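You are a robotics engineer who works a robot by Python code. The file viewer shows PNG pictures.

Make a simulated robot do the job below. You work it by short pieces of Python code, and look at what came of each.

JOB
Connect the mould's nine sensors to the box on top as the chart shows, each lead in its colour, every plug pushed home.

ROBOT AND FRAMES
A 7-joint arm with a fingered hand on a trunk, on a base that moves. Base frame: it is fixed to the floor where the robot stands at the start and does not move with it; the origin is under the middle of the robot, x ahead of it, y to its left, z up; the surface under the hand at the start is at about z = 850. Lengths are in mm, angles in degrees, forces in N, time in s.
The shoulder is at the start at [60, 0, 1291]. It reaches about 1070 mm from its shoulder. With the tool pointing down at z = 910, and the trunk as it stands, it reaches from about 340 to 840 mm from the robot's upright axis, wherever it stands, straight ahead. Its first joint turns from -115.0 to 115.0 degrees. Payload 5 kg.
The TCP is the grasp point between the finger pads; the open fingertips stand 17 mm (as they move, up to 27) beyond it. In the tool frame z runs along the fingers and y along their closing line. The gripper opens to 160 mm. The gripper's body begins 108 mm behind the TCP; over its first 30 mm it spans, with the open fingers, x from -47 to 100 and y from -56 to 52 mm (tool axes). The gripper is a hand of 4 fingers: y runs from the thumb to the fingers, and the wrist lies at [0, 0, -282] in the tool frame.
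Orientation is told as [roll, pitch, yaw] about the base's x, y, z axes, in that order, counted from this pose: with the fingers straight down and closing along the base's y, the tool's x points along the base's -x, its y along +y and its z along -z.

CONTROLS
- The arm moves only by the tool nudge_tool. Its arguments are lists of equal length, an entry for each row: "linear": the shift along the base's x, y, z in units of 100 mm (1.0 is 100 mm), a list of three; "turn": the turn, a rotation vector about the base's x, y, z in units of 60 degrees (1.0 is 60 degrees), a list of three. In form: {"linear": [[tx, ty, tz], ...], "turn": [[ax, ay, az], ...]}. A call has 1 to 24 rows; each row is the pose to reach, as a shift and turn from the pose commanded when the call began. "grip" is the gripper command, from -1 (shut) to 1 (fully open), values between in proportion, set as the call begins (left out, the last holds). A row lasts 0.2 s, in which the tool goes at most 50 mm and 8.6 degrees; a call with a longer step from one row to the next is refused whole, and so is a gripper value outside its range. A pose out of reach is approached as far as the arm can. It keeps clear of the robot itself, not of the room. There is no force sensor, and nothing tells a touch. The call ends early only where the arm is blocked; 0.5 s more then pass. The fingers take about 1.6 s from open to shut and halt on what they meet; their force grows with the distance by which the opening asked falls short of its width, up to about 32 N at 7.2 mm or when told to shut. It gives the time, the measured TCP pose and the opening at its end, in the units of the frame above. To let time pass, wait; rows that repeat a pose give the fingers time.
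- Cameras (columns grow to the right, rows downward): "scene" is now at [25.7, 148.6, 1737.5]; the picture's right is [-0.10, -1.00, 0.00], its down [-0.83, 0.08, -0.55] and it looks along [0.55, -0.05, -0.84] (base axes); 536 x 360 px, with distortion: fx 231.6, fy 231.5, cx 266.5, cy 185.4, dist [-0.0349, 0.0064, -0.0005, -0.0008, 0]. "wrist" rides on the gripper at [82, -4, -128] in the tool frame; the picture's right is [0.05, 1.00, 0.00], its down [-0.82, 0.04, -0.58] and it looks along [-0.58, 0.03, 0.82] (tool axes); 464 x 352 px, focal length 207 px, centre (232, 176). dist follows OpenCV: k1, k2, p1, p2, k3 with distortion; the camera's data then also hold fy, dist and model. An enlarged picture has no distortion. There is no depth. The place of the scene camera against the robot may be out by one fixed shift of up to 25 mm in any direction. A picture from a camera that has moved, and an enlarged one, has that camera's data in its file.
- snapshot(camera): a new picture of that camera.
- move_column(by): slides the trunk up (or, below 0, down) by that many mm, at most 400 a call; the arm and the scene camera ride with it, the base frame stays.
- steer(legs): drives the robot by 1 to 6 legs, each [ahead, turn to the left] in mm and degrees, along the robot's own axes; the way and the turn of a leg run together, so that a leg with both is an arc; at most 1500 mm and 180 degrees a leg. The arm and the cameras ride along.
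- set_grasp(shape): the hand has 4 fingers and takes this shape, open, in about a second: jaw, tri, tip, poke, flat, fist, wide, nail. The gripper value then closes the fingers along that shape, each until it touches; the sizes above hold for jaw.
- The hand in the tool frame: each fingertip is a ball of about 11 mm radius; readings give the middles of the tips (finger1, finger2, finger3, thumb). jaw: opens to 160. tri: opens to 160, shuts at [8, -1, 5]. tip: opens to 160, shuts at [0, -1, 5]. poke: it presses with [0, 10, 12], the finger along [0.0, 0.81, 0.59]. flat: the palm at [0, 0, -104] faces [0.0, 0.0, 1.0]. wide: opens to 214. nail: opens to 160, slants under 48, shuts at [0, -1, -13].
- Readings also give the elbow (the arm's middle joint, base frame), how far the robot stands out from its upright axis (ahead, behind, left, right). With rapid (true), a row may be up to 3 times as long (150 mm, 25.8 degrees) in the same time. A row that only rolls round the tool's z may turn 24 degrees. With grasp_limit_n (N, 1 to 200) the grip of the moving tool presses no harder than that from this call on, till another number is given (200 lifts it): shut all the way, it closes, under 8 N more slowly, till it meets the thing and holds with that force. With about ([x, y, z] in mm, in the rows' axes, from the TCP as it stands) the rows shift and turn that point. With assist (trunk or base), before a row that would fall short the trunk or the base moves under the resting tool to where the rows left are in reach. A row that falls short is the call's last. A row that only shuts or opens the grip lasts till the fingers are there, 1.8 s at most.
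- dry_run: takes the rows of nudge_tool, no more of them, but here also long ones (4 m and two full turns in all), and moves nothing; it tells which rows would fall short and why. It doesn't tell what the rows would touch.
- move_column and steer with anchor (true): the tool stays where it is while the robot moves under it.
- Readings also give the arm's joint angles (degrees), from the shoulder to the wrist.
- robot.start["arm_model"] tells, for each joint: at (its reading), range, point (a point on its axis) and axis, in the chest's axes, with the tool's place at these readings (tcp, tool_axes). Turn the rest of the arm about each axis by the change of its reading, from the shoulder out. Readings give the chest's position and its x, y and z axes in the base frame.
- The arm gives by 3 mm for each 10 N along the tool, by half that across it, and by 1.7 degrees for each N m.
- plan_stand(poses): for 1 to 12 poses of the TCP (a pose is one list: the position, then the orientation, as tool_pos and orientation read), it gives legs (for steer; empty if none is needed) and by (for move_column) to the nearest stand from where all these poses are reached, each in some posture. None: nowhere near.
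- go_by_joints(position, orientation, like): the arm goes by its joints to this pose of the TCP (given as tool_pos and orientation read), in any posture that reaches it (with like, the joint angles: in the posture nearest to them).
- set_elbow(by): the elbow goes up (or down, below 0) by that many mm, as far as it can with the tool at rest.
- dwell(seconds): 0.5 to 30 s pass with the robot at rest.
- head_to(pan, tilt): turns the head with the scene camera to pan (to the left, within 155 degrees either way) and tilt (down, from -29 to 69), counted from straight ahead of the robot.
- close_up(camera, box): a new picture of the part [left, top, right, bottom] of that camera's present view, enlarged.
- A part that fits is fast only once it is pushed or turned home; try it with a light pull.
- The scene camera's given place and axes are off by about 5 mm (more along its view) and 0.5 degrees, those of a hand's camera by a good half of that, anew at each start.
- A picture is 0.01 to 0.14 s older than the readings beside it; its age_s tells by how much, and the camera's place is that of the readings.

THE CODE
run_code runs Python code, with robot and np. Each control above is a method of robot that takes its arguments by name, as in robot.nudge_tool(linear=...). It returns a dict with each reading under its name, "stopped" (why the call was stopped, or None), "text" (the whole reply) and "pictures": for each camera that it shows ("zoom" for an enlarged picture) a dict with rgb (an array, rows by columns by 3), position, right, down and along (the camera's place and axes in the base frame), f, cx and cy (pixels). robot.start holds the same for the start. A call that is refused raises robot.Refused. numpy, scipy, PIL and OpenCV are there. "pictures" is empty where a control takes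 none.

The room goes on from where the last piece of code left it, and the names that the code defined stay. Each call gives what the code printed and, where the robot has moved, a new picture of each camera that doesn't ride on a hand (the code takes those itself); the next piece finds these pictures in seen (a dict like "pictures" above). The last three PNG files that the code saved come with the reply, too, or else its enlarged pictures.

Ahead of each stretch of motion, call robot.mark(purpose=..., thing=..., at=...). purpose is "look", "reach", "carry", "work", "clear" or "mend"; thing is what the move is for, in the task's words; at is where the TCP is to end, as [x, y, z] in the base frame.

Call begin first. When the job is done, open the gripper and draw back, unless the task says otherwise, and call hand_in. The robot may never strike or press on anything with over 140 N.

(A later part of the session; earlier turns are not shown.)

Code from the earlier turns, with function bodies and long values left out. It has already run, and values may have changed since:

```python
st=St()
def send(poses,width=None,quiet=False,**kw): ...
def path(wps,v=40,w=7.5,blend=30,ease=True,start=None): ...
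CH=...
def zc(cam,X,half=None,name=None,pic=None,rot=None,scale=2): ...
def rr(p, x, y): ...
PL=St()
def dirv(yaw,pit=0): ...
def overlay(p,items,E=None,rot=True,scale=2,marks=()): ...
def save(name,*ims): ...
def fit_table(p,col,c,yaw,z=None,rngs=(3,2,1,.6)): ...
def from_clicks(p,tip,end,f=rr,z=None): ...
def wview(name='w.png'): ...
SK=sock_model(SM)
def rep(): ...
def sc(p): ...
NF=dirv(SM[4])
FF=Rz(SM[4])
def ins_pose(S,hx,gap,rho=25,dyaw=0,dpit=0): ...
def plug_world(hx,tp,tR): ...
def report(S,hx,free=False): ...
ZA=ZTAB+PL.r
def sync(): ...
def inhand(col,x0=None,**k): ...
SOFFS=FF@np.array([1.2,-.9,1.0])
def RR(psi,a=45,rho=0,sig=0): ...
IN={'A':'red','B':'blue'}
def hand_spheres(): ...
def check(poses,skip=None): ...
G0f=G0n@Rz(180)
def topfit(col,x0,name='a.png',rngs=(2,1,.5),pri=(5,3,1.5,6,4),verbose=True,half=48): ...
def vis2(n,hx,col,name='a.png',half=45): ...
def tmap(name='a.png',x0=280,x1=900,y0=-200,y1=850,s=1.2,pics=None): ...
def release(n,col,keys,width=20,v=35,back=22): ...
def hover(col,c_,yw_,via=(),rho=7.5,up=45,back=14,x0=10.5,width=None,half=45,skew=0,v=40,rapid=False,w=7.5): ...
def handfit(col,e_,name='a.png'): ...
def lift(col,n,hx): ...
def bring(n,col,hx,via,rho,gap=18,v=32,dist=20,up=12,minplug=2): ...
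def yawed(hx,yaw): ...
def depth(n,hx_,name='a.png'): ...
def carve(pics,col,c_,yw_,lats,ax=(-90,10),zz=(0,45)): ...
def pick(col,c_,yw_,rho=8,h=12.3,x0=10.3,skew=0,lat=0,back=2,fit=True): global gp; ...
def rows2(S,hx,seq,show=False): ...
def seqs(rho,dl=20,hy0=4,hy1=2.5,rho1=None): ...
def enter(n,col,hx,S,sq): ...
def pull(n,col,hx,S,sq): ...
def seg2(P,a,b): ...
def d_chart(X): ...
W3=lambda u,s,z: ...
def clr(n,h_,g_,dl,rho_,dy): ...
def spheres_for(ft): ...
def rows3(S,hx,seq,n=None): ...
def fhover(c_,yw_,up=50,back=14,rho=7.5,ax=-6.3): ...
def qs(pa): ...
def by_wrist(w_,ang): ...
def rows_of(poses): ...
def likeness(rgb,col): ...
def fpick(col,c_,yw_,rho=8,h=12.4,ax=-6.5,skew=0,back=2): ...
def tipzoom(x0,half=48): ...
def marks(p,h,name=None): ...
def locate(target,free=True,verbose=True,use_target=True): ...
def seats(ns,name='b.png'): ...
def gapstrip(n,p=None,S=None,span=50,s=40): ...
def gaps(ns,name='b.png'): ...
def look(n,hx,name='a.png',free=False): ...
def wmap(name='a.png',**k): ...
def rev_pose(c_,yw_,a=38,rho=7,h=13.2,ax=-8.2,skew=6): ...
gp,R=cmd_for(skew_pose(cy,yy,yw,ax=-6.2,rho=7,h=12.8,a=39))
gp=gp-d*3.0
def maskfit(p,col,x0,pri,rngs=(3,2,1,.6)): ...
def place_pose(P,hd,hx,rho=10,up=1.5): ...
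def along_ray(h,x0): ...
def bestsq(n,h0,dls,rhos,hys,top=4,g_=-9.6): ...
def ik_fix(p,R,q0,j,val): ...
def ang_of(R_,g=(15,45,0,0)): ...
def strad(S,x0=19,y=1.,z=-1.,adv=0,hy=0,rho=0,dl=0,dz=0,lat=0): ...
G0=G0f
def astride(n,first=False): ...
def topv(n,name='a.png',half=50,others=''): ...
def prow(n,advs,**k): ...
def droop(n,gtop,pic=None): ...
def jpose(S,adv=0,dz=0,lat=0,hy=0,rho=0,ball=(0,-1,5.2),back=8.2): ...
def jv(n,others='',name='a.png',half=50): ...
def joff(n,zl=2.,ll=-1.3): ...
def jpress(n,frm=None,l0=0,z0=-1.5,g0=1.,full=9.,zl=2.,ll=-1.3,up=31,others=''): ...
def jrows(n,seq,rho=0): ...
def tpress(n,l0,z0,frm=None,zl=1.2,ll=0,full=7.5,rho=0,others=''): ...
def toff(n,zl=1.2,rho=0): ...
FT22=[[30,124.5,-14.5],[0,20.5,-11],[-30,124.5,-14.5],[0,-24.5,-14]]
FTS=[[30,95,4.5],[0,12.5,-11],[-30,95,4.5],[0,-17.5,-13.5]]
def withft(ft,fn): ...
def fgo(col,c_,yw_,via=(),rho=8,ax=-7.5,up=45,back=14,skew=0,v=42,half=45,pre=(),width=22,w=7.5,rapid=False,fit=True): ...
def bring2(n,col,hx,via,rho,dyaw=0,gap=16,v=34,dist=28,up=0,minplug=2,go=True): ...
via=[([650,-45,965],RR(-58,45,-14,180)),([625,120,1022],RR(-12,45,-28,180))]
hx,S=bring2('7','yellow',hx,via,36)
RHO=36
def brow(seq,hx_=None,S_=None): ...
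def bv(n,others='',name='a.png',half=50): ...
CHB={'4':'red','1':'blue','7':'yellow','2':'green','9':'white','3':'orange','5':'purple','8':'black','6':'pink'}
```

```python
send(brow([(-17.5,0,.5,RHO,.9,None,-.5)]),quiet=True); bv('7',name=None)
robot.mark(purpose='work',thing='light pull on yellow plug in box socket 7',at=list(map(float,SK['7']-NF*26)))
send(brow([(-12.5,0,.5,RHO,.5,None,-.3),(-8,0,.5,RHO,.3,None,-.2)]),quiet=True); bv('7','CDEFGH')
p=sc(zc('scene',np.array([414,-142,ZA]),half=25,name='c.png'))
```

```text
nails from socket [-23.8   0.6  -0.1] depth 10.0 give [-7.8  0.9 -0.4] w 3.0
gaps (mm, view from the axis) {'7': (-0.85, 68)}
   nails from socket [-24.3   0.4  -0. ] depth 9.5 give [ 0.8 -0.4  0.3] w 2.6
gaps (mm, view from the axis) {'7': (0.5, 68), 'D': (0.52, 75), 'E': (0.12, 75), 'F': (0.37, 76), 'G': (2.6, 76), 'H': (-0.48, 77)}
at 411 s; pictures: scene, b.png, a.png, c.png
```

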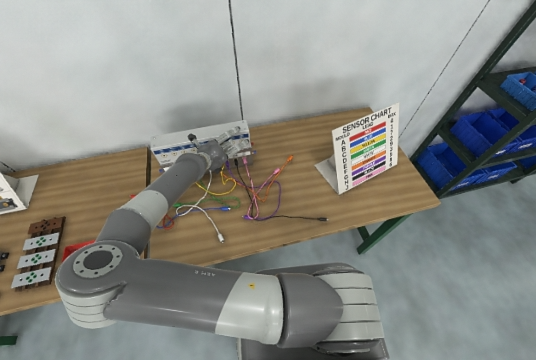

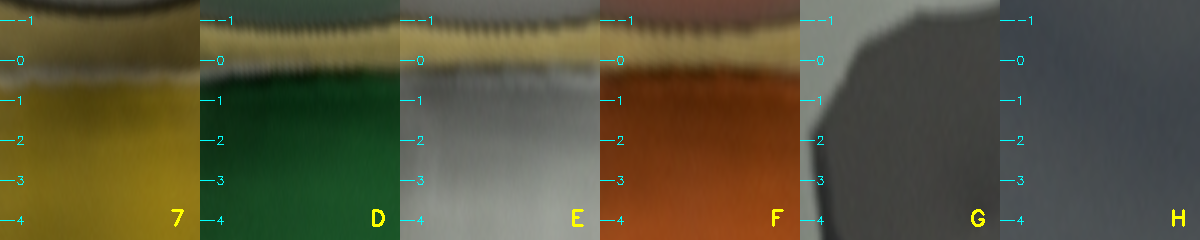

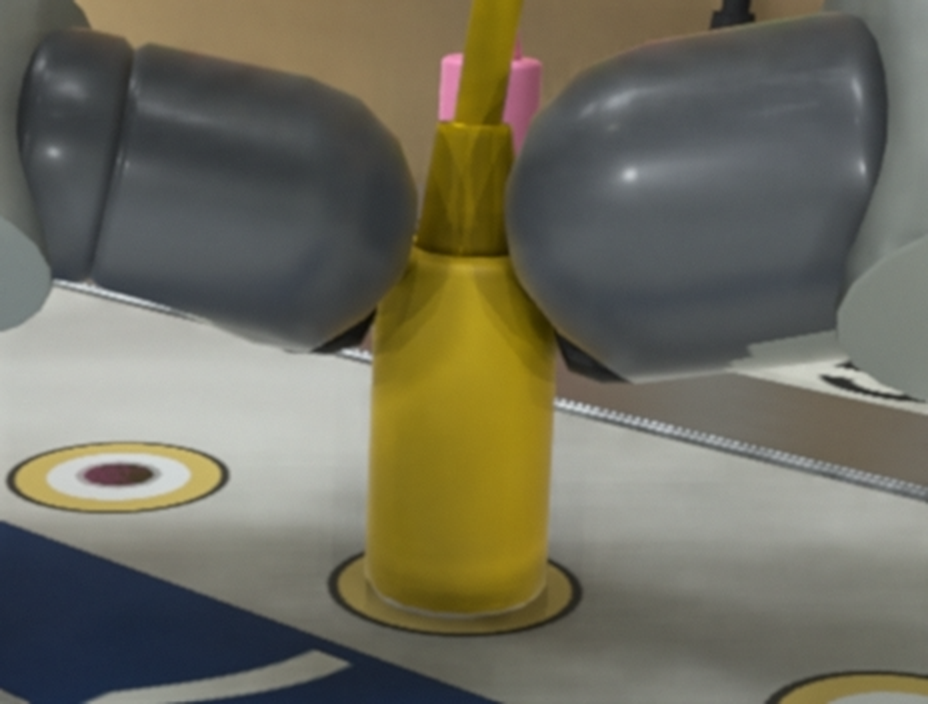

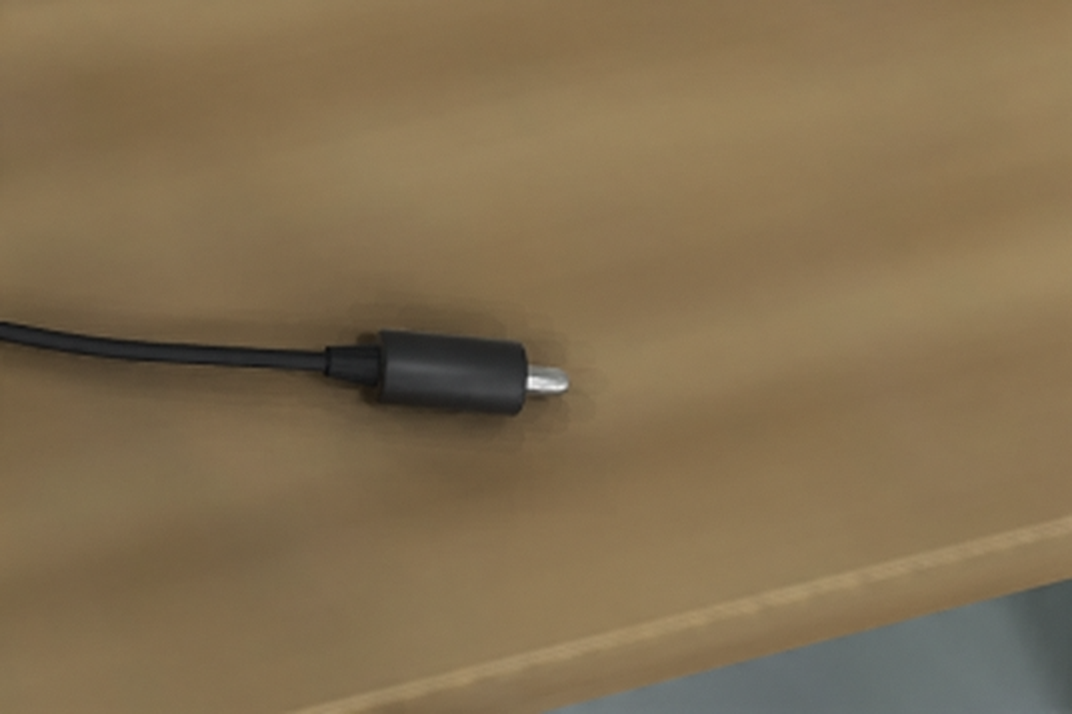

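```python
q=fit_table(p,'black',[414,-142],-95); print(q[0],q[1],q[3],q[4]); save('a.png',overlay(p,[(q[0],dirv(q[1]))],q[2][0]))
cb,ywb=q[0],q[1]
print(from_clicks(p,(570,381),(327,360),f=lambda p,u,v:rr(p,p['rgb'].shape[1]*2-u,p['rgb'].shape[0]*2-v)))
def brel(k=1.):
    up=(st.R@G0.T)[:,2]; return [(st.p-NF*a+up*b+[0,0,c_],st.R) for a,b,c_ in ((3,4,0),(9,15,1),(20,30,5))]
pre=brel()
via=[(np.array([610,215,1075.]),RR(0,45,-26,180)),(np.array([520,30,1040.]),RR(-50,45,-12,180))]
hp_,g=fhover(cb,ywb,up=45,back=14,rho=10,ax=-7.5)
pa=pre+path(via+[hp_],v=45,w=8,blend=40,start=pre[-1]); b=withft(FT22,lambda:check(pa[1:]+[g])); print(qs(pa)[::3].round(0))
```

```text
[ 413.5 -138.5  856.6] -101.3099823877949 0.3378617703909341 95
(array([ 414.1, -138.6,  856.6]), np.float64(-100.98317404631007))
clearance {'table': (3.1, 'th', 18), 'mould': (28.4, 'f2', 0), 'chart': (117.2, 'th', 18), 'plugs': (11.4, 'f2', 0)} rows 19 | every row is in reach
[[-86.  76. -64. 105.  37.  10.  89.]
 [-92.  72. -67. 111.  37.  13.  89.]
 [-97.  71. -72. 121.  41.  22.  97.]
 [-95.  78. -75. 124.  42.  35. 108.]
 [-89.  84. -75. 125.  42.  47. 119.]
 [-80.  92. -70. 121.  41.  58. 131.]
 [-69.  97. -67. 117.  42.  66. 139.]]
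at 411 s; pictures: scene, a.png
```

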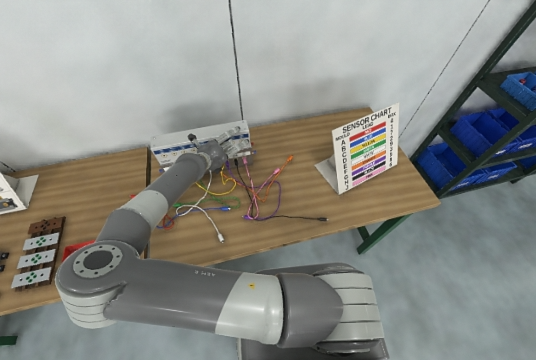

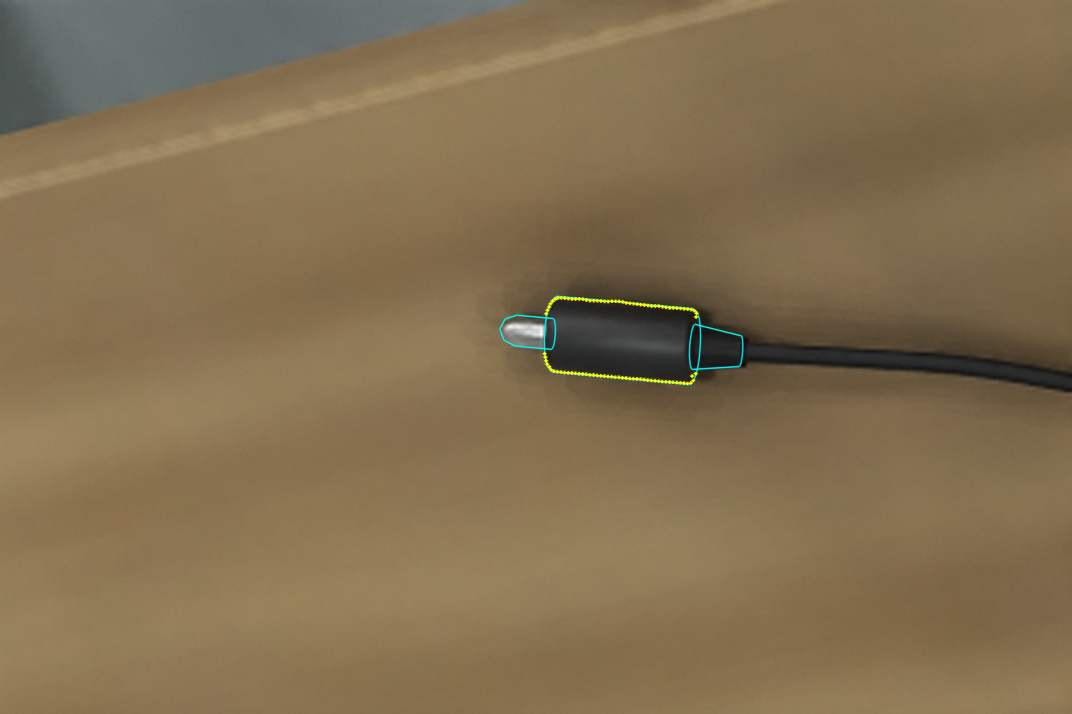

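```python
def letgo(n,width=22):
    pre=brel(); robot.mark(purpose='clear',thing=f'{IN[n]} plug in box socket {n}',at=list(map(float,pre[-1][0])))
    r=send([(st.p,st.R)]+pre,width=width,quiet=True); return r
letgo('7'); locate('7',verbose=False); gaps('7DEFG')
cb,ywb=fgo('black',cb,ywb,via,rho=10,v=45,w=8)
```

```text
gaps (mm, view from the axis) {'7': (0.62, 66), 'D': (0.3, 72), 'E': (0.17, 73), 'F': (0.42, 73), 'G': (0.67, 74)}
clearance {'table': (3.1, 'th', 16), 'mould': (52.7, 'th', 0), 'chart': (117.2, 'th', 16), 'plugs': (38.9, 'th', 0)} rows 17 | every row is in reach
22.2 [-69.4, 97.2, -66.3, 117.2, 41.9, 65.4, 139.7] [226.6, 345.3, 1228.2]
black at [ 413.7 -139.9  856.6] -101.2 moved [1.3 0.5 0. ] res 0.27 73 | free [-0.6  0.4  2.2] -101.2 0.18
at 416 s; pictures: scene, b.png, w.png, a.png
```

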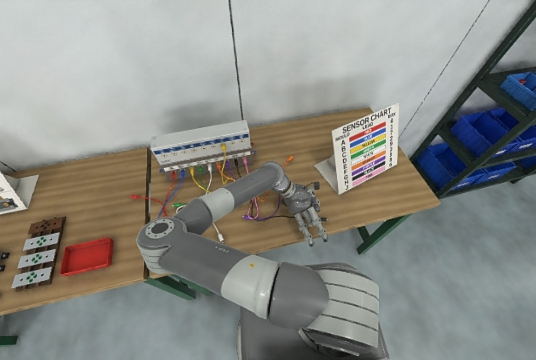

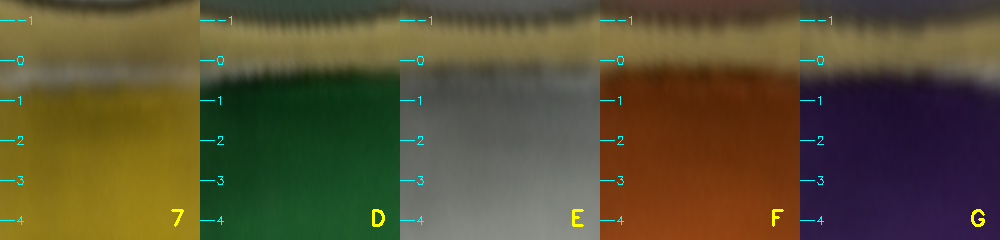

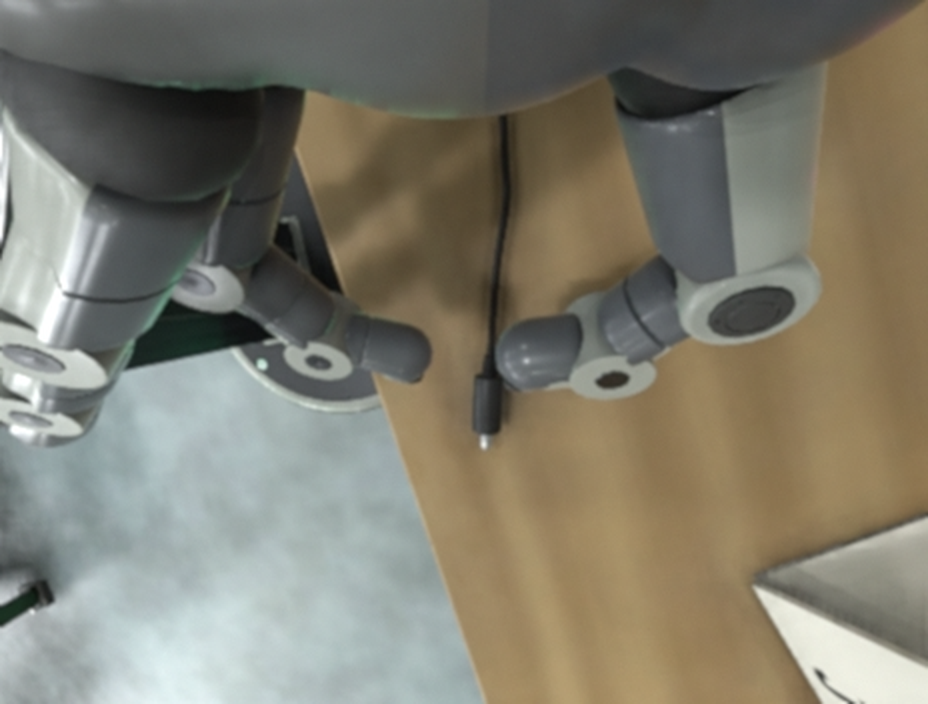

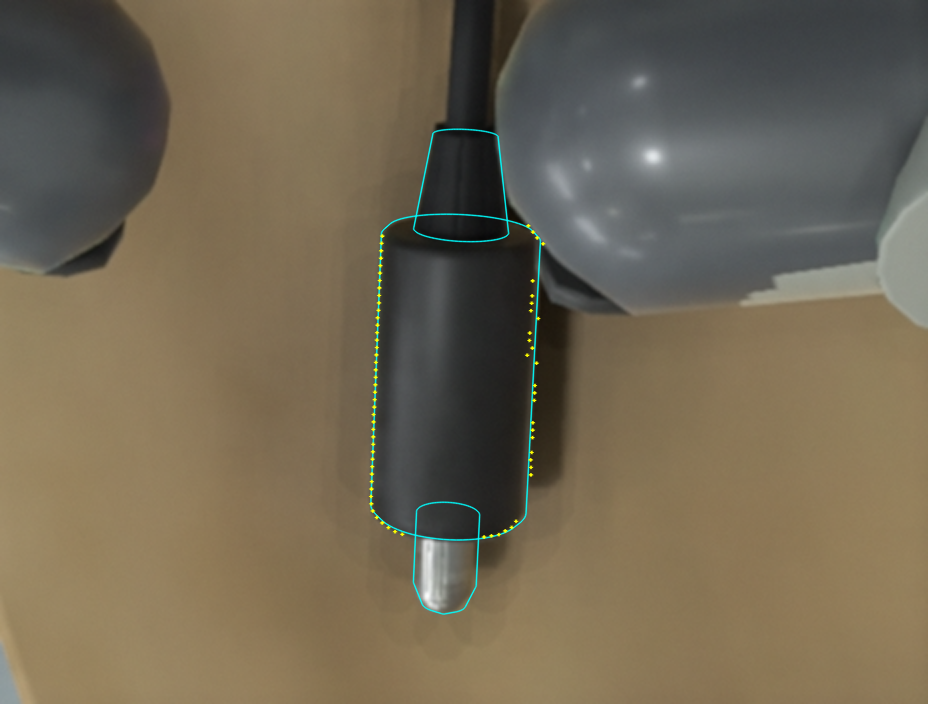

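```python
hx=fpick('black',cb,ywb,rho=8,h=12.4,ax=-7.8)
o=marks(tipzoom(hx),hx,name='c.png')
```

```text
clearance {'table': (1.4, 'th', 5), 'mould': (193.8, 'arm', 0), 'chart': (117.6, 'th', 5), 'plugs': (204.3, 'arm', 0)} rows 6 | every row is in reach
off [0.5 0.2 1.5] rot [0.1, 0.07, -0.12]
tips [[0.8, -122.3, 58.0], [-18.2, -22.8, 20.3], [-41.5, -127.4, 16.1], [-19.9, 21.0, 15.3]]
off [-0.5  0.4  1.9] rot [0.09, 0.11, -0.07]
tips [[11.0, -105.3, 44.3], [-18.8, -14.8, 18.6], [-31.9, -109.5, 2.2], [-20.4, 16.1, 16.2]]
w 6.2
expected [10.3  3.3 -0.   0.   0.3]
top fit [12.99, 2.36, -5.92, -1.26, 0.06, -0.51] sd [0.55, 0.03, 1.51, 0.2, 1.15, 0.44] res 0.22 100
along [-1.52, 26.42, 33.3] len 27.94 34.82 across mid [0.48, 0.18, 0.64] width [14.55, 14.04, 4.93]
at 420 s; pictures: scene, b.png, a.png, c.png
```

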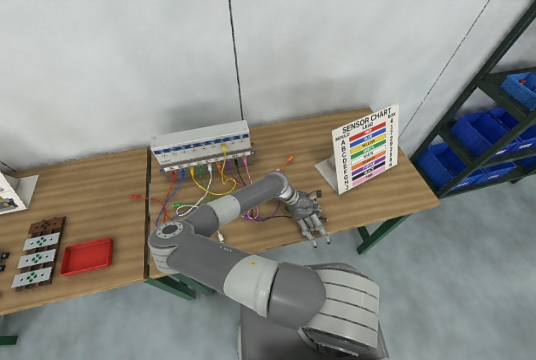

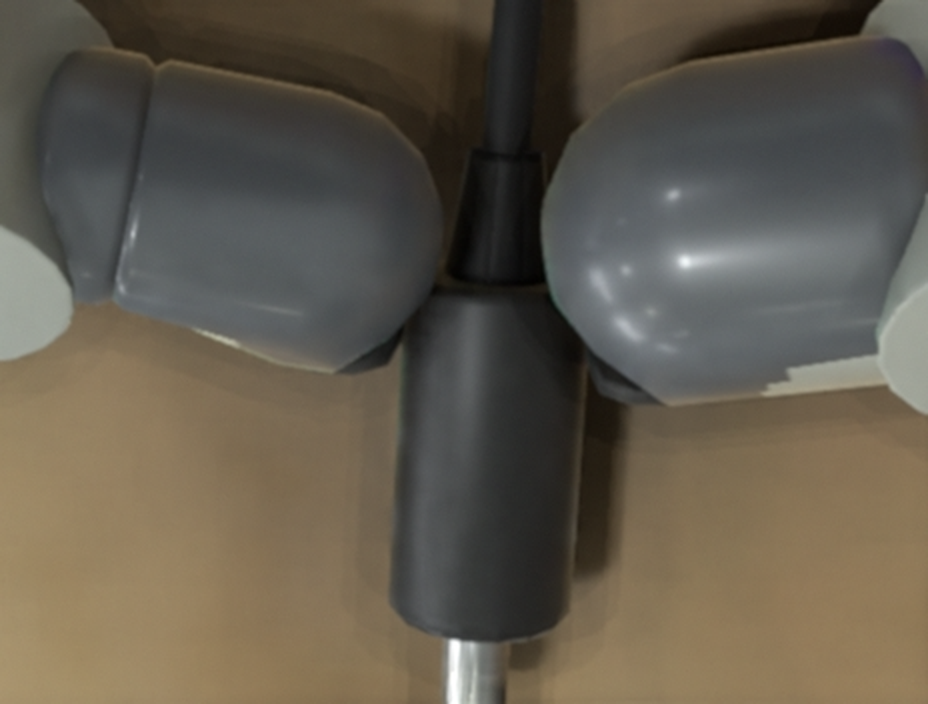

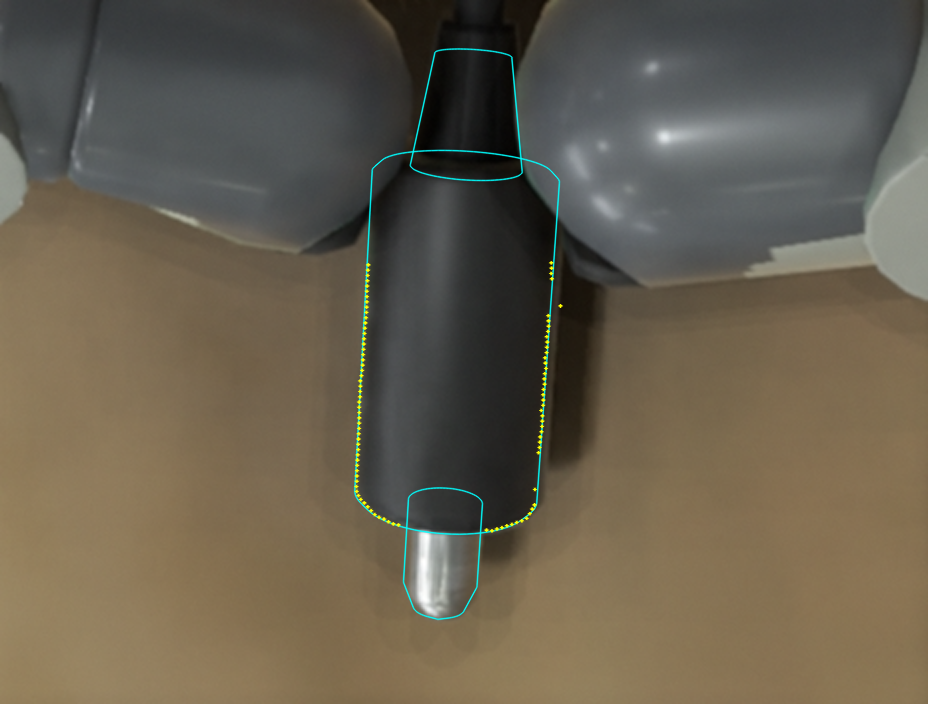

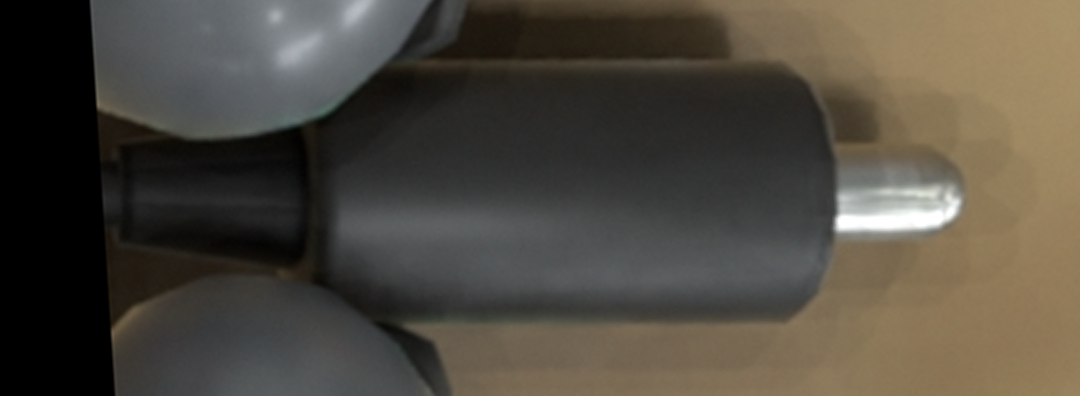

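```python
hx=np.array([10.4,2.8,-.2,0,0.])
robot.mark(purpose='carry',thing='black plug to box socket 8',at=list(map(float,SK['8']-NF*40)))
send([(gp+[0,0,7],R),(gp+[0,0,13],R),(gp+[0,0,19],R),(gp+[0,0,25],R)],width=0,grasp_limit_n=200,quiet=True); print('w',st.last['width'],st.last['fingertips'])
o=marks(tipzoom(hx),hx,name='c.png')
HS_,HN_=withft(FTS,hand_spheres)
for rho_ in (-5,-10,-15,-20,-25,-30):
    print(rho_,[clr('8',yawed(hx,hy),-9.6,0,rho_,0) for hy in (0,3)])
```

```text
w 2.8 [[29.2, 95.6, 3.1], [0.1, 12.5, -11.2], [-30.4, 95.2, 4.1], [0.0, -18.6, -13.7]]
along [-4.11, 24.34, 30.92] len 28.46 35.03 across mid [-0.15, -0.65, -0.86] width [13.67, 13.67, 4.53]
-5 [{'f1': 115.1, 'f2': 38.4, 'f3': 78.0, 'th': 2.4, 'm': 9.1, 't': 131.5}, {'f1': 115.5, 'f2': 38.0, 'f3': 78.4, 'th': 1.3, 'm': 10.6, 't': 131.6}]
-10 [{'f1': 107.6, 'f2': 38.8, 'f3': 69.6, 'th': 5.0, 'm': 9.6, 't': 123.3}, {'f1': 108.0, 'f2': 38.4, 'f3': 70.2, 'th': 3.9, 'm': 11.0, 't': 123.5}]
-15 [{'f1': 99.9, 'f2': 39.0, 'f3': 61.1, 'th': 7.6, 'm': 9.3, 't': 115.5}, {'f1': 100.2, 'f2': 38.7, 'f3': 61.9, 'th': 6.6, 'm': 10.7, 't': 115.8}]
-20 [{'f1': 92.0, 'f2': 39.2, 'f3': 52.6, 'th': 10.2, 'm': 8.2, 't': 108.0}, {'f1': 92.2, 'f2': 38.9, 'f3': 53.6, 'th': 9.4, 'm': 9.7, 't': 108.3}]
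-25 [{'f1': 83.8, 'f2': 39.3, 'f3': 44.1, 'th': 12.8, 'm': 6.4, 't': 100.9}, {'f1': 84.0, 'f2': 39.0, 'f3': 45.4, 'th': 12.2, 'm': 7.9, 't': 101.4}]
-30 [{'f1': 75.6, 'f2': 39.3, 'f3': 35.7, 'th': 15.0, 'm': 3.9, 't': 94.3}, {'f1': 75.7, 'f2': 39.0, 'f3': 37.3, 'th': 14.5, 'm': 5.4, 't': 94.9}]
at 421 s; pictures: scene, c.png
```

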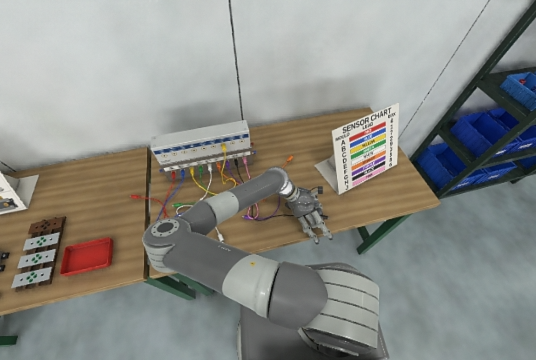

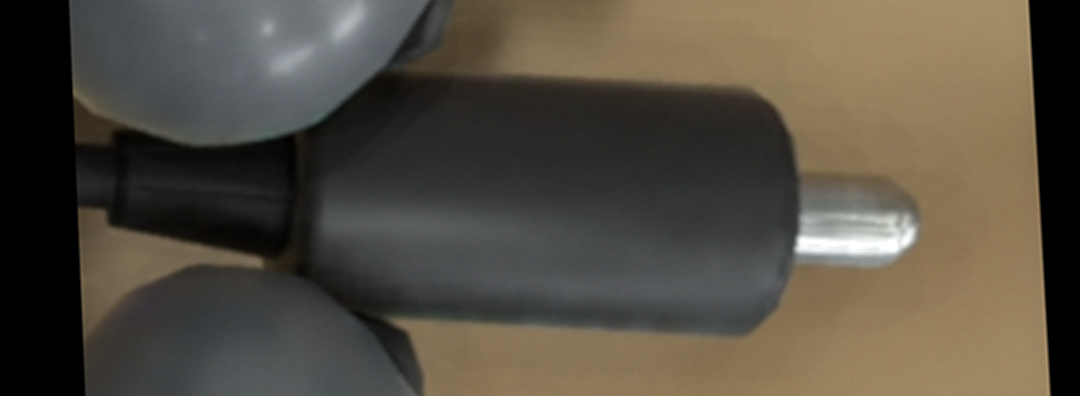

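```python
hx=np.array([10.75,2.6,-.8,-2.3,-.4]); RHO=-18
via=[([455,-70,960],RR(-78,45,0,180)),([575,135,1035],RR(-12,45,14,180))]
pa=bring2('8','black',hx,via,RHO,dyaw=0,up=10,dist=32,go=False)
robot.mark(purpose='carry',thing='black plug to box socket 8',at=list(map(float,pa[-1][0])))
r=send(pa,quiet=True); print('w',r['width'],r['fingertips'],r['joint angles'])
S=locate('8'); report(S,hx,True); sync(); wview(); gaps('7')
o=marks(tipzoom(hx),hx,name='c.png'); h2=topfit('black',hx,half=58,pri=(5,3,.2,6,.4))
```

```text
clearance {'table': (16.0, 'f3', 0), 'mould': (18.9, 'f1', 17), 'chart': (125.8, 'th', 0), 'plugs': (22.7, 'th', 17)} rows 18 | every row is in reach
[-75.  91. -78. 123. 121.  87.   1.]
w 2.3 [[30.7, 93.9, 3.9], [0.1, 12.5, -11.2], [-30.4, 94.2, 5.4], [-0.1, -16.8, -13.0]] [-75.2, 92.0, -78.8, 122.6, 121.2, 88.0, 1.3]
socket 8 shift [0.08, 0.49, 0.01, -0.09, -0.15, -0.12] sd [0.05, 0.04, 0.09] {'2': (16, [-1.3, 0.5]), '3': (21, [-0.9, 0.5]), 'D': (9, [-1.0, 1.3]), '4': (29, [-0.6, 0.4]), 'F': (14, [-0.3, 1.1]), '6': (47, [0.2, 0.2]), '7': (52, [0.4, 0.1]), 'H': (18, [0.1, 0.9]), '8': (48, [0.4, 0.1]), 'J': (22, [0.3, 1.0]), '9': (48, [0.5, 0.3])}
tip-socket (in,left,up) [-16.1   0.    0.4] yaw 0.1 pitch -0.1 give [-0.3 -0.2  0.7] [-0.1, 0.08, 0.07] w 2.3
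gaps (mm, view from the axis) {'7': (0.52, 63)}
along [-3.35, 24.5, 31.24] len 27.85 34.59 across mid [-0.06, -0.18, -0.16] width [13.41, 13.46, 4.9]
top fit [11.46, 2.48, -0.84, -3.22, -0.6, -1.32] sd [0.14, 0.04, 0.28, 0.32, 0.56, 0.18] res 0.44 60
at 425 s; pictures: scene, b.png, c.png, a.png
```

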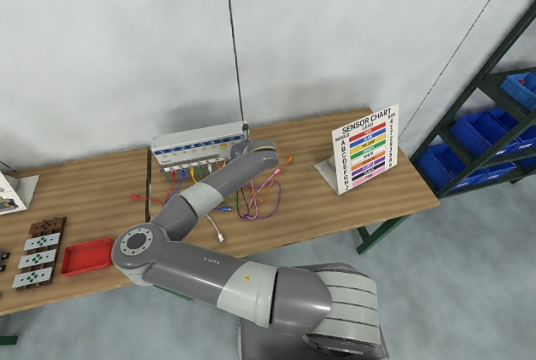

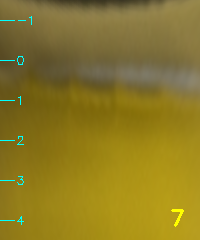

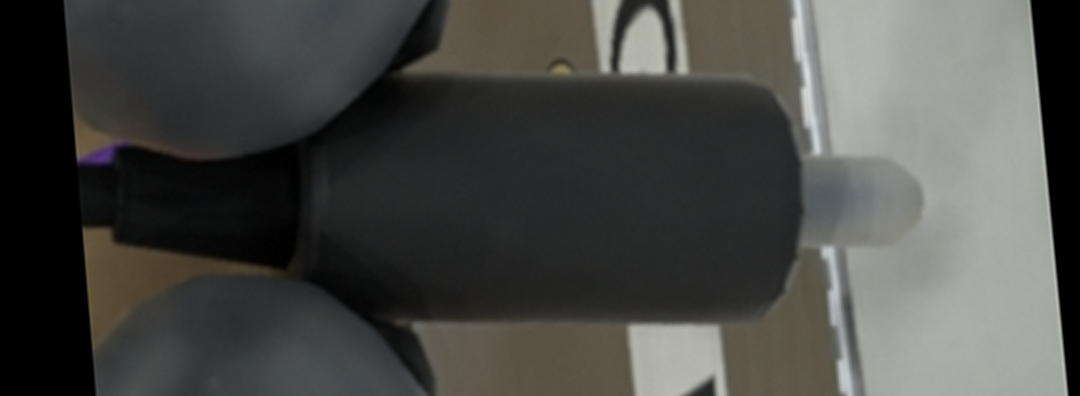

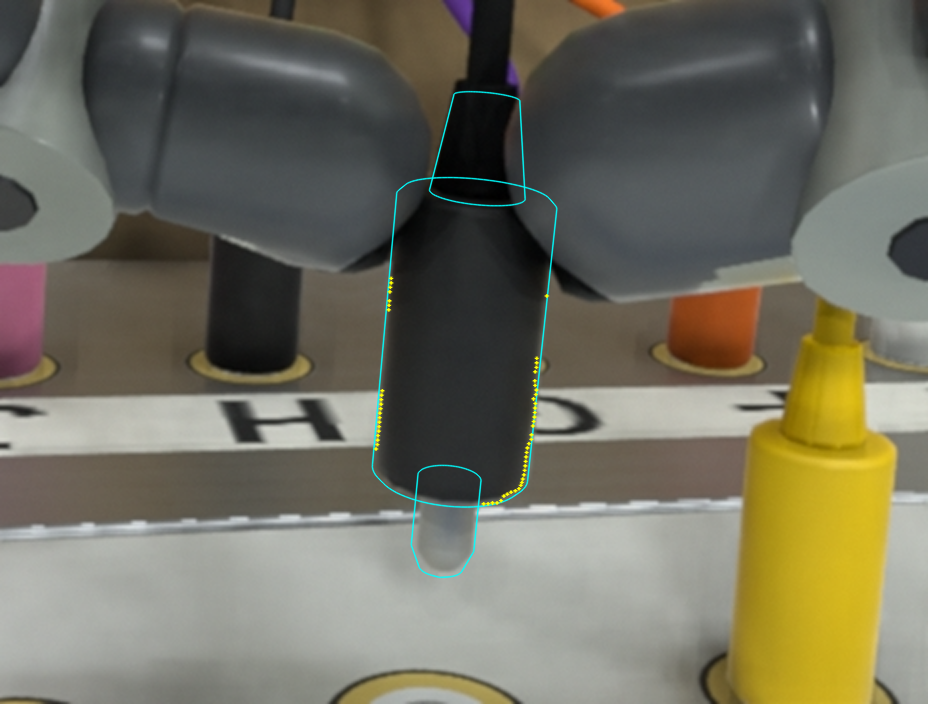

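```python
hx=np.array([10.95,2.5,-.9,-2.5,-.4]); HY=-2.
robot.mark(purpose='work',thing='push black plug into box socket 8',at=list(map(float,SK['8']-NF*25)))
send(brow([(g_,0,HY,RHO,0,None,0) for g_ in (8,2.5,0,-3.2)]),quiet=True)
def peek(n,name='a.png'):
    S_=locate(n,free=False,verbose=False,use_target=False); tip,d_=plug_world(hx,st.tp,st.tR)
    print('   tip-socket',((tip-S_)@FF).round(1),'give',((st.tp-st.p-st.dp)@FF).round(1),'w',st.last['width']); zc('wrist',S_-NF*14,half=45,name=name)
peek('8')
```

```text
tip-socket [ 2.3 -0.7 -0.7] give [-1.4 -0.6 -0. ] w 2.3
at 426 s; pictures: scene, a.png
```

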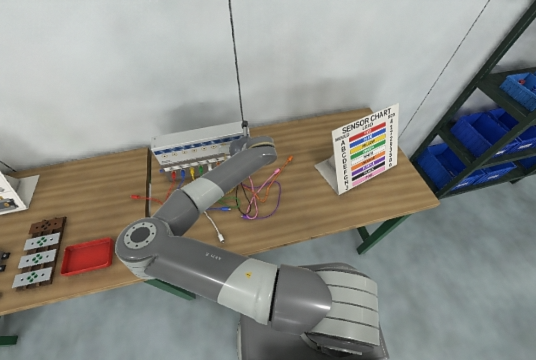

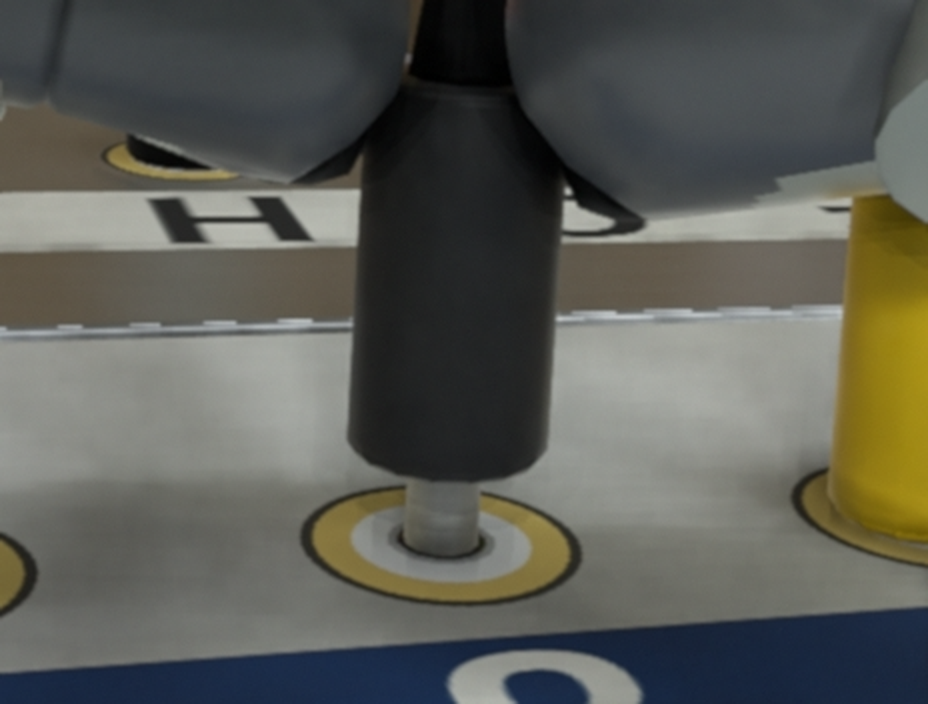

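```python
send(brow([(-6,0,HY,RHO,.3,None,-.4),(-9.5,0,HY,RHO,.5,None,-.7),(-13,0,HY,RHO,.7,None,-1.),(-16.5,0,HY,RHO,.9,None,-1.3)]),quiet=True)
bv('8','7')
```

```text
nails from socket [-23.7  -0.2   1.4] depth 10.3 give [-6.6  0.   0.4] w 2.8
gaps (mm, view from the axis) {'8': (0.22, 69), '7': (0.42, 71)}
at 428 s; pictures: scene, b.png, a.png
```

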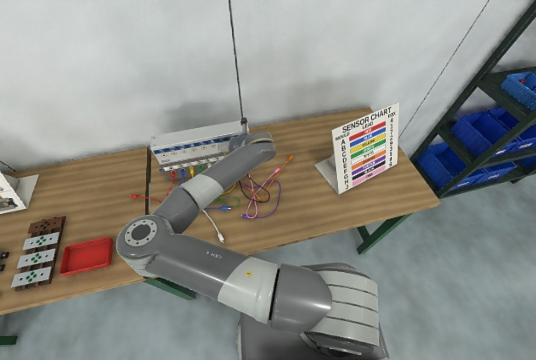

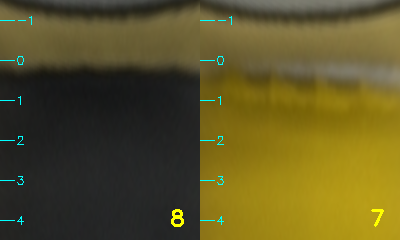

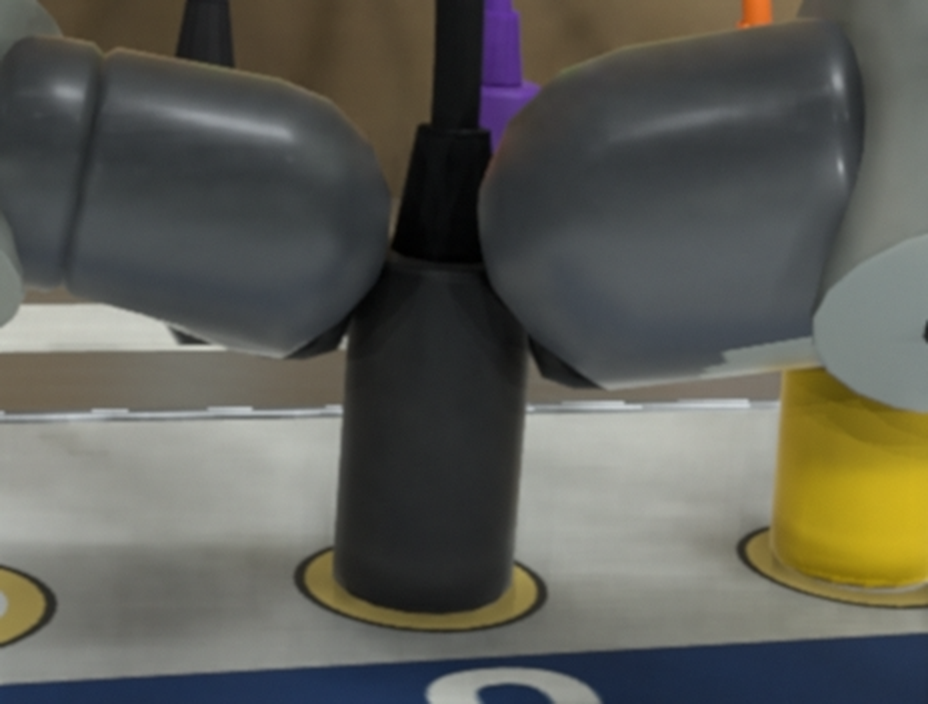

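```python
robot.mark(purpose='work',thing='light pull on black plug in box socket 8',at=list(map(float,SK['8']-NF*26)))
send(brow([(-12,0,HY,RHO,.6,None,-.7),(-8.3,0,HY,RHO,.4,None,-.3)]),quiet=True); bv('8','7',name=None)
tmap('c.png',280,860,-220,760,1.1); wview();
```

```text
nails from socket [-24.1  -0.2   0.6] depth 9.9 give [ 1.3 -0.   0.3] w 2.4
gaps (mm, view from the axis) {'8': (0.5, 68), '7': (0.42, 70)}
at 428 s; pictures: scene, b.png, c.png, w.png
```

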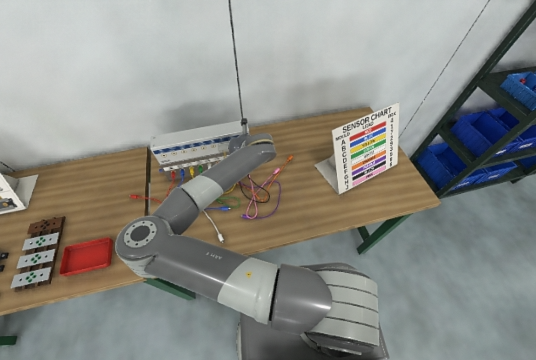

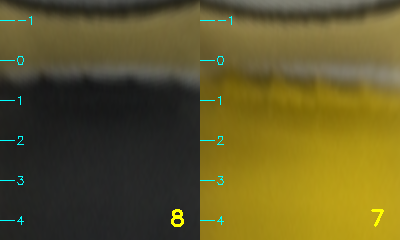

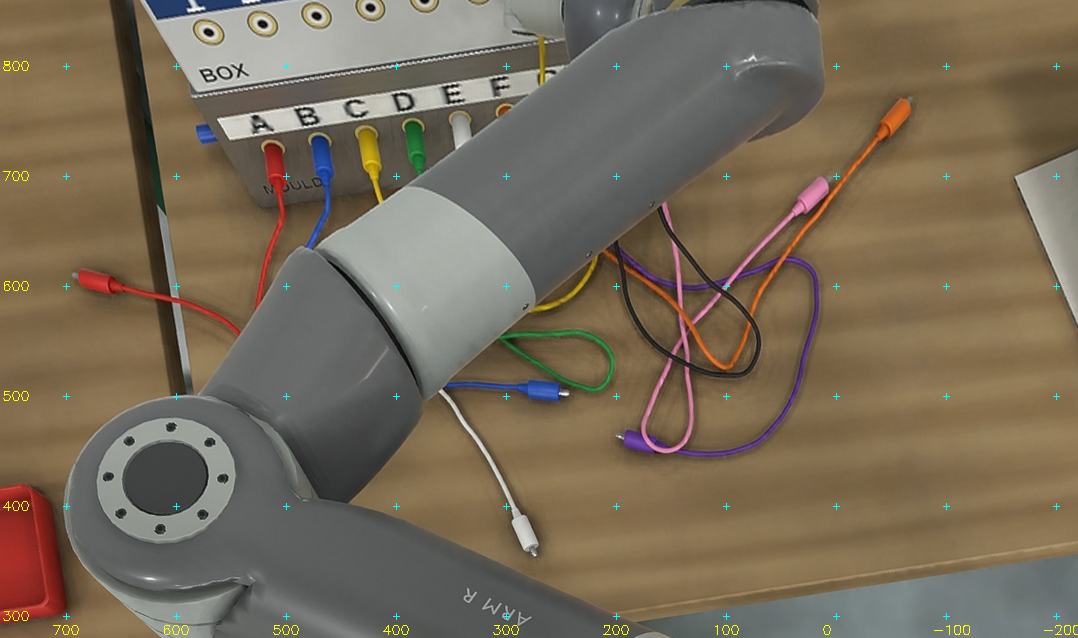

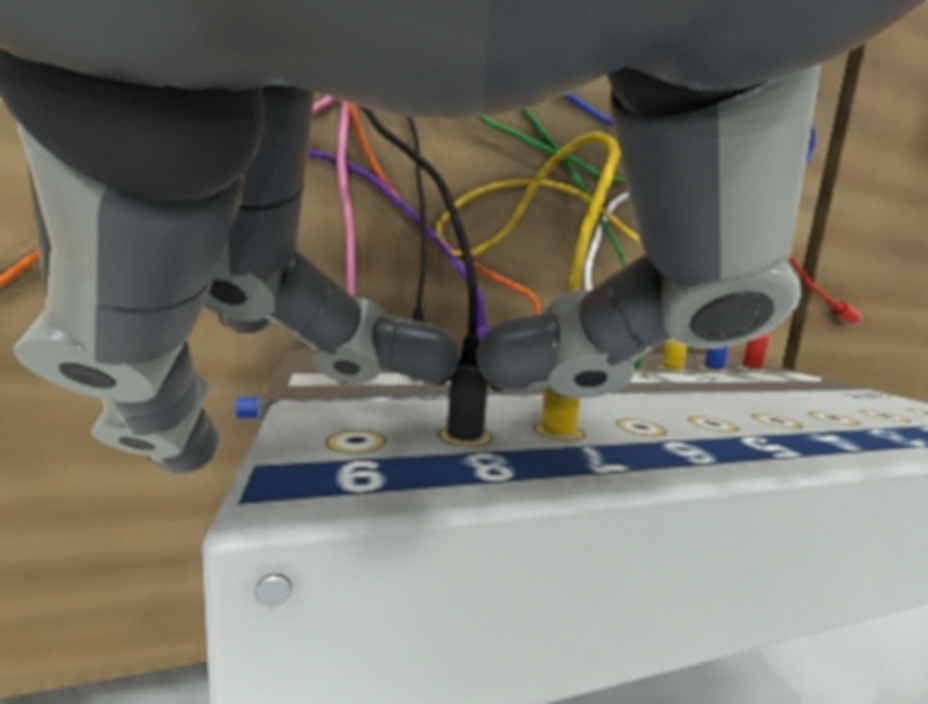

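```python
p=sc(zc('scene',np.array([685,20,ZA]),half=25)); q=fit_table(p,'pink',[685,20],-42); print(q[0],q[1],q[3]); save('a.png',overlay(p,[(q[0],dirv(q[1]))],q[2][0]))
cp_,ywp=q[0],q[1]
pre=brel()
via=[(np.array([655,150,1068.]),RR(0,42,10,180)),(np.array([690,25,1010.]),RR(-30,42,-4,180))]
hp_,g=fhover(cp_,ywp,up=45,back=10,rho=10,ax=-7.5)
pa=pre+path(via+[hp_],v=40,w=8,blend=30,start=pre[-1]); b=withft(FT22,lambda:check(pa[1:]+[g])); print(qs(pa)[::3].round(0))
HS2,HN2=withft(FT22,hand_spheres); X=g[0]+HS2[:,:3]@g[1].T
for k in ('palm','wrist','cam','th'): print(k,np.c_[X[HN2==k],HS2[HN2==k,3]].round(0).tolist())
```

```text
[679.9  22.3 856.6] -46.88657282542136 0.13536667455005896
clearance {'table': (3.1, 'th', 12), 'mould': (22.6, 'th', 12), 'chart': (98.7, 'f1', 8), 'plugs': (11.0, 'f2', 0)} rows 13 | every row is in reach
[[-73.  91. -80. 119. 120.  86.   3.]
 [-76.  88. -84. 125. 114.  86.   5.]
 [-78.  93. -87. 123. 104.  67.  32.]
 [-74. 100. -85. 112.  88.  54.  68.]
 [-76. 112. -82.  99.  68.  57. 104.]]
palm [[629.0, 136.0, 925.0, 25.0], [616.0, 155.0, 947.0, 25.0], [606.0, 115.0, 930.0, 25.0], [593.0, 134.0, 952.0, 25.0], [583.0, 93.0, 936.0, 25.0], [570.0, 112.0, 958.0, 25.0], [658.0, 115.0, 959.0, 25.0], [645.0, 134.0, 982.0, 25.0], [635.0, 93.0, 965.0, 25.0], [622.0, 112.0, 987.0, 25.0], [612.0, 71.0, 971.0, 25.0], [599.0, 91.0, 993.0, 25.0], [587.0, 139.0, 923.0, 18.0]]
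wrist [[596.0, 141.0, 991.0, 52.0], [582.0, 163.0, 1016.0, 52.0], [567.0, 185.0, 1042.0, 52.0], [553.0, 207.0, 1067.0, 52.0]]
cam [[674.0, 67.0, 1004.0, 20.0], [655.0, 85.0, 994.0, 15.0]]
th [[683.0, 52.0, 864.0, 12.0], [688.0, 59.0, 864.0, 12.0], [693.0, 67.0, 865.0, 12.0], [698.0, 74.0, 865.0, 12.0], [698.0, 74.0, 865.0, 14.0], [699.0, 83.0, 870.0, 14.0], [699.0, 91.0, 875.0, 14.0], [700.0, 99.0, 880.0, 14.0], [700.0, 108.0, 884.0, 14.0], [700.0, 108.0, 884.0, 17.0], [686.0, 111.0, 898.0, 17.0], [672.0, 114.0, 911.0, 17.0], [658.0, 117.0, 925.0, 17.0]]
at 428 s; pictures: scene, a.png
```

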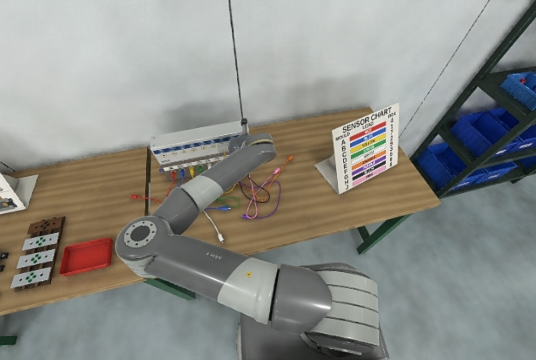

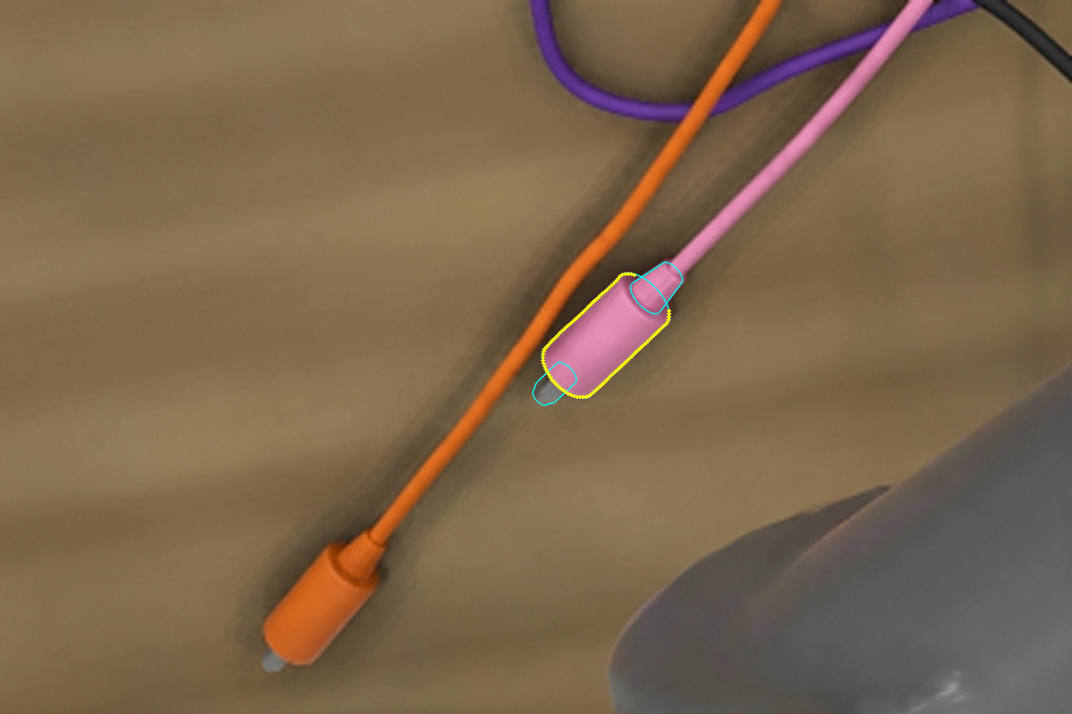

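```python
p=sc(zc('scene',np.array([752,-55,ZA]),half=25)); q=fit_table(p,'orange',[750,-52],-35); print(q[0],q[1],q[3]); save('c.png',overlay(p,[(q[0],dirv(q[1]))],q[2][0]))
co,ywo=q[0],q[1]
via=[(np.array([660,130,1068.]),RR(0,44,8,180)),(np.array([715,-10,1000.]),RR(-24,45,-6,180))]
hp_,g=fhover(co,ywo,up=45,back=14,rho=10,ax=-7.5)
pa=pre+path(via+[hp_],v=42,w=8,blend=40,start=pre[-1]); b=withft(FT22,lambda:check(pa[1:]+[g])); print(qs(pa)[::3].round(0))
X=g[0]+HS2[:,:3]@g[1].T
for k in ('wrist',): print(k,np.c_[X[HN2==k],HS2[HN2==k,3]].round(0).tolist())
```

```text
[750.  -52.4 856.6] -40.618683876725754 0.18348487552368356
clearance {'table': (3.1, 'th', 12), 'mould': (26.9, 'f2', 0), 'chart': (51.9, 'f1', 12), 'plugs': (11.0, 'f2', 0)} rows 13 | every row is in reach
[[-73.  91. -80. 119. 120.  86.   3.]
 [-76.  89. -84. 125. 115.  86.   4.]
 [-76.  94. -86. 124. 110.  69.  23.]
 [-69. 101. -84. 112. 102.  52.  50.]
 [-63. 108. -81.  95.  80.  46.  89.]]
wrist [[654.0, 57.0, 991.0, 52.0], [637.0, 77.0, 1016.0, 52.0], [620.0, 97.0, 1042.0, 52.0], [603.0, 117.0, 1067.0, 52.0]]
at 428 s; pictures: scene, c.png
```

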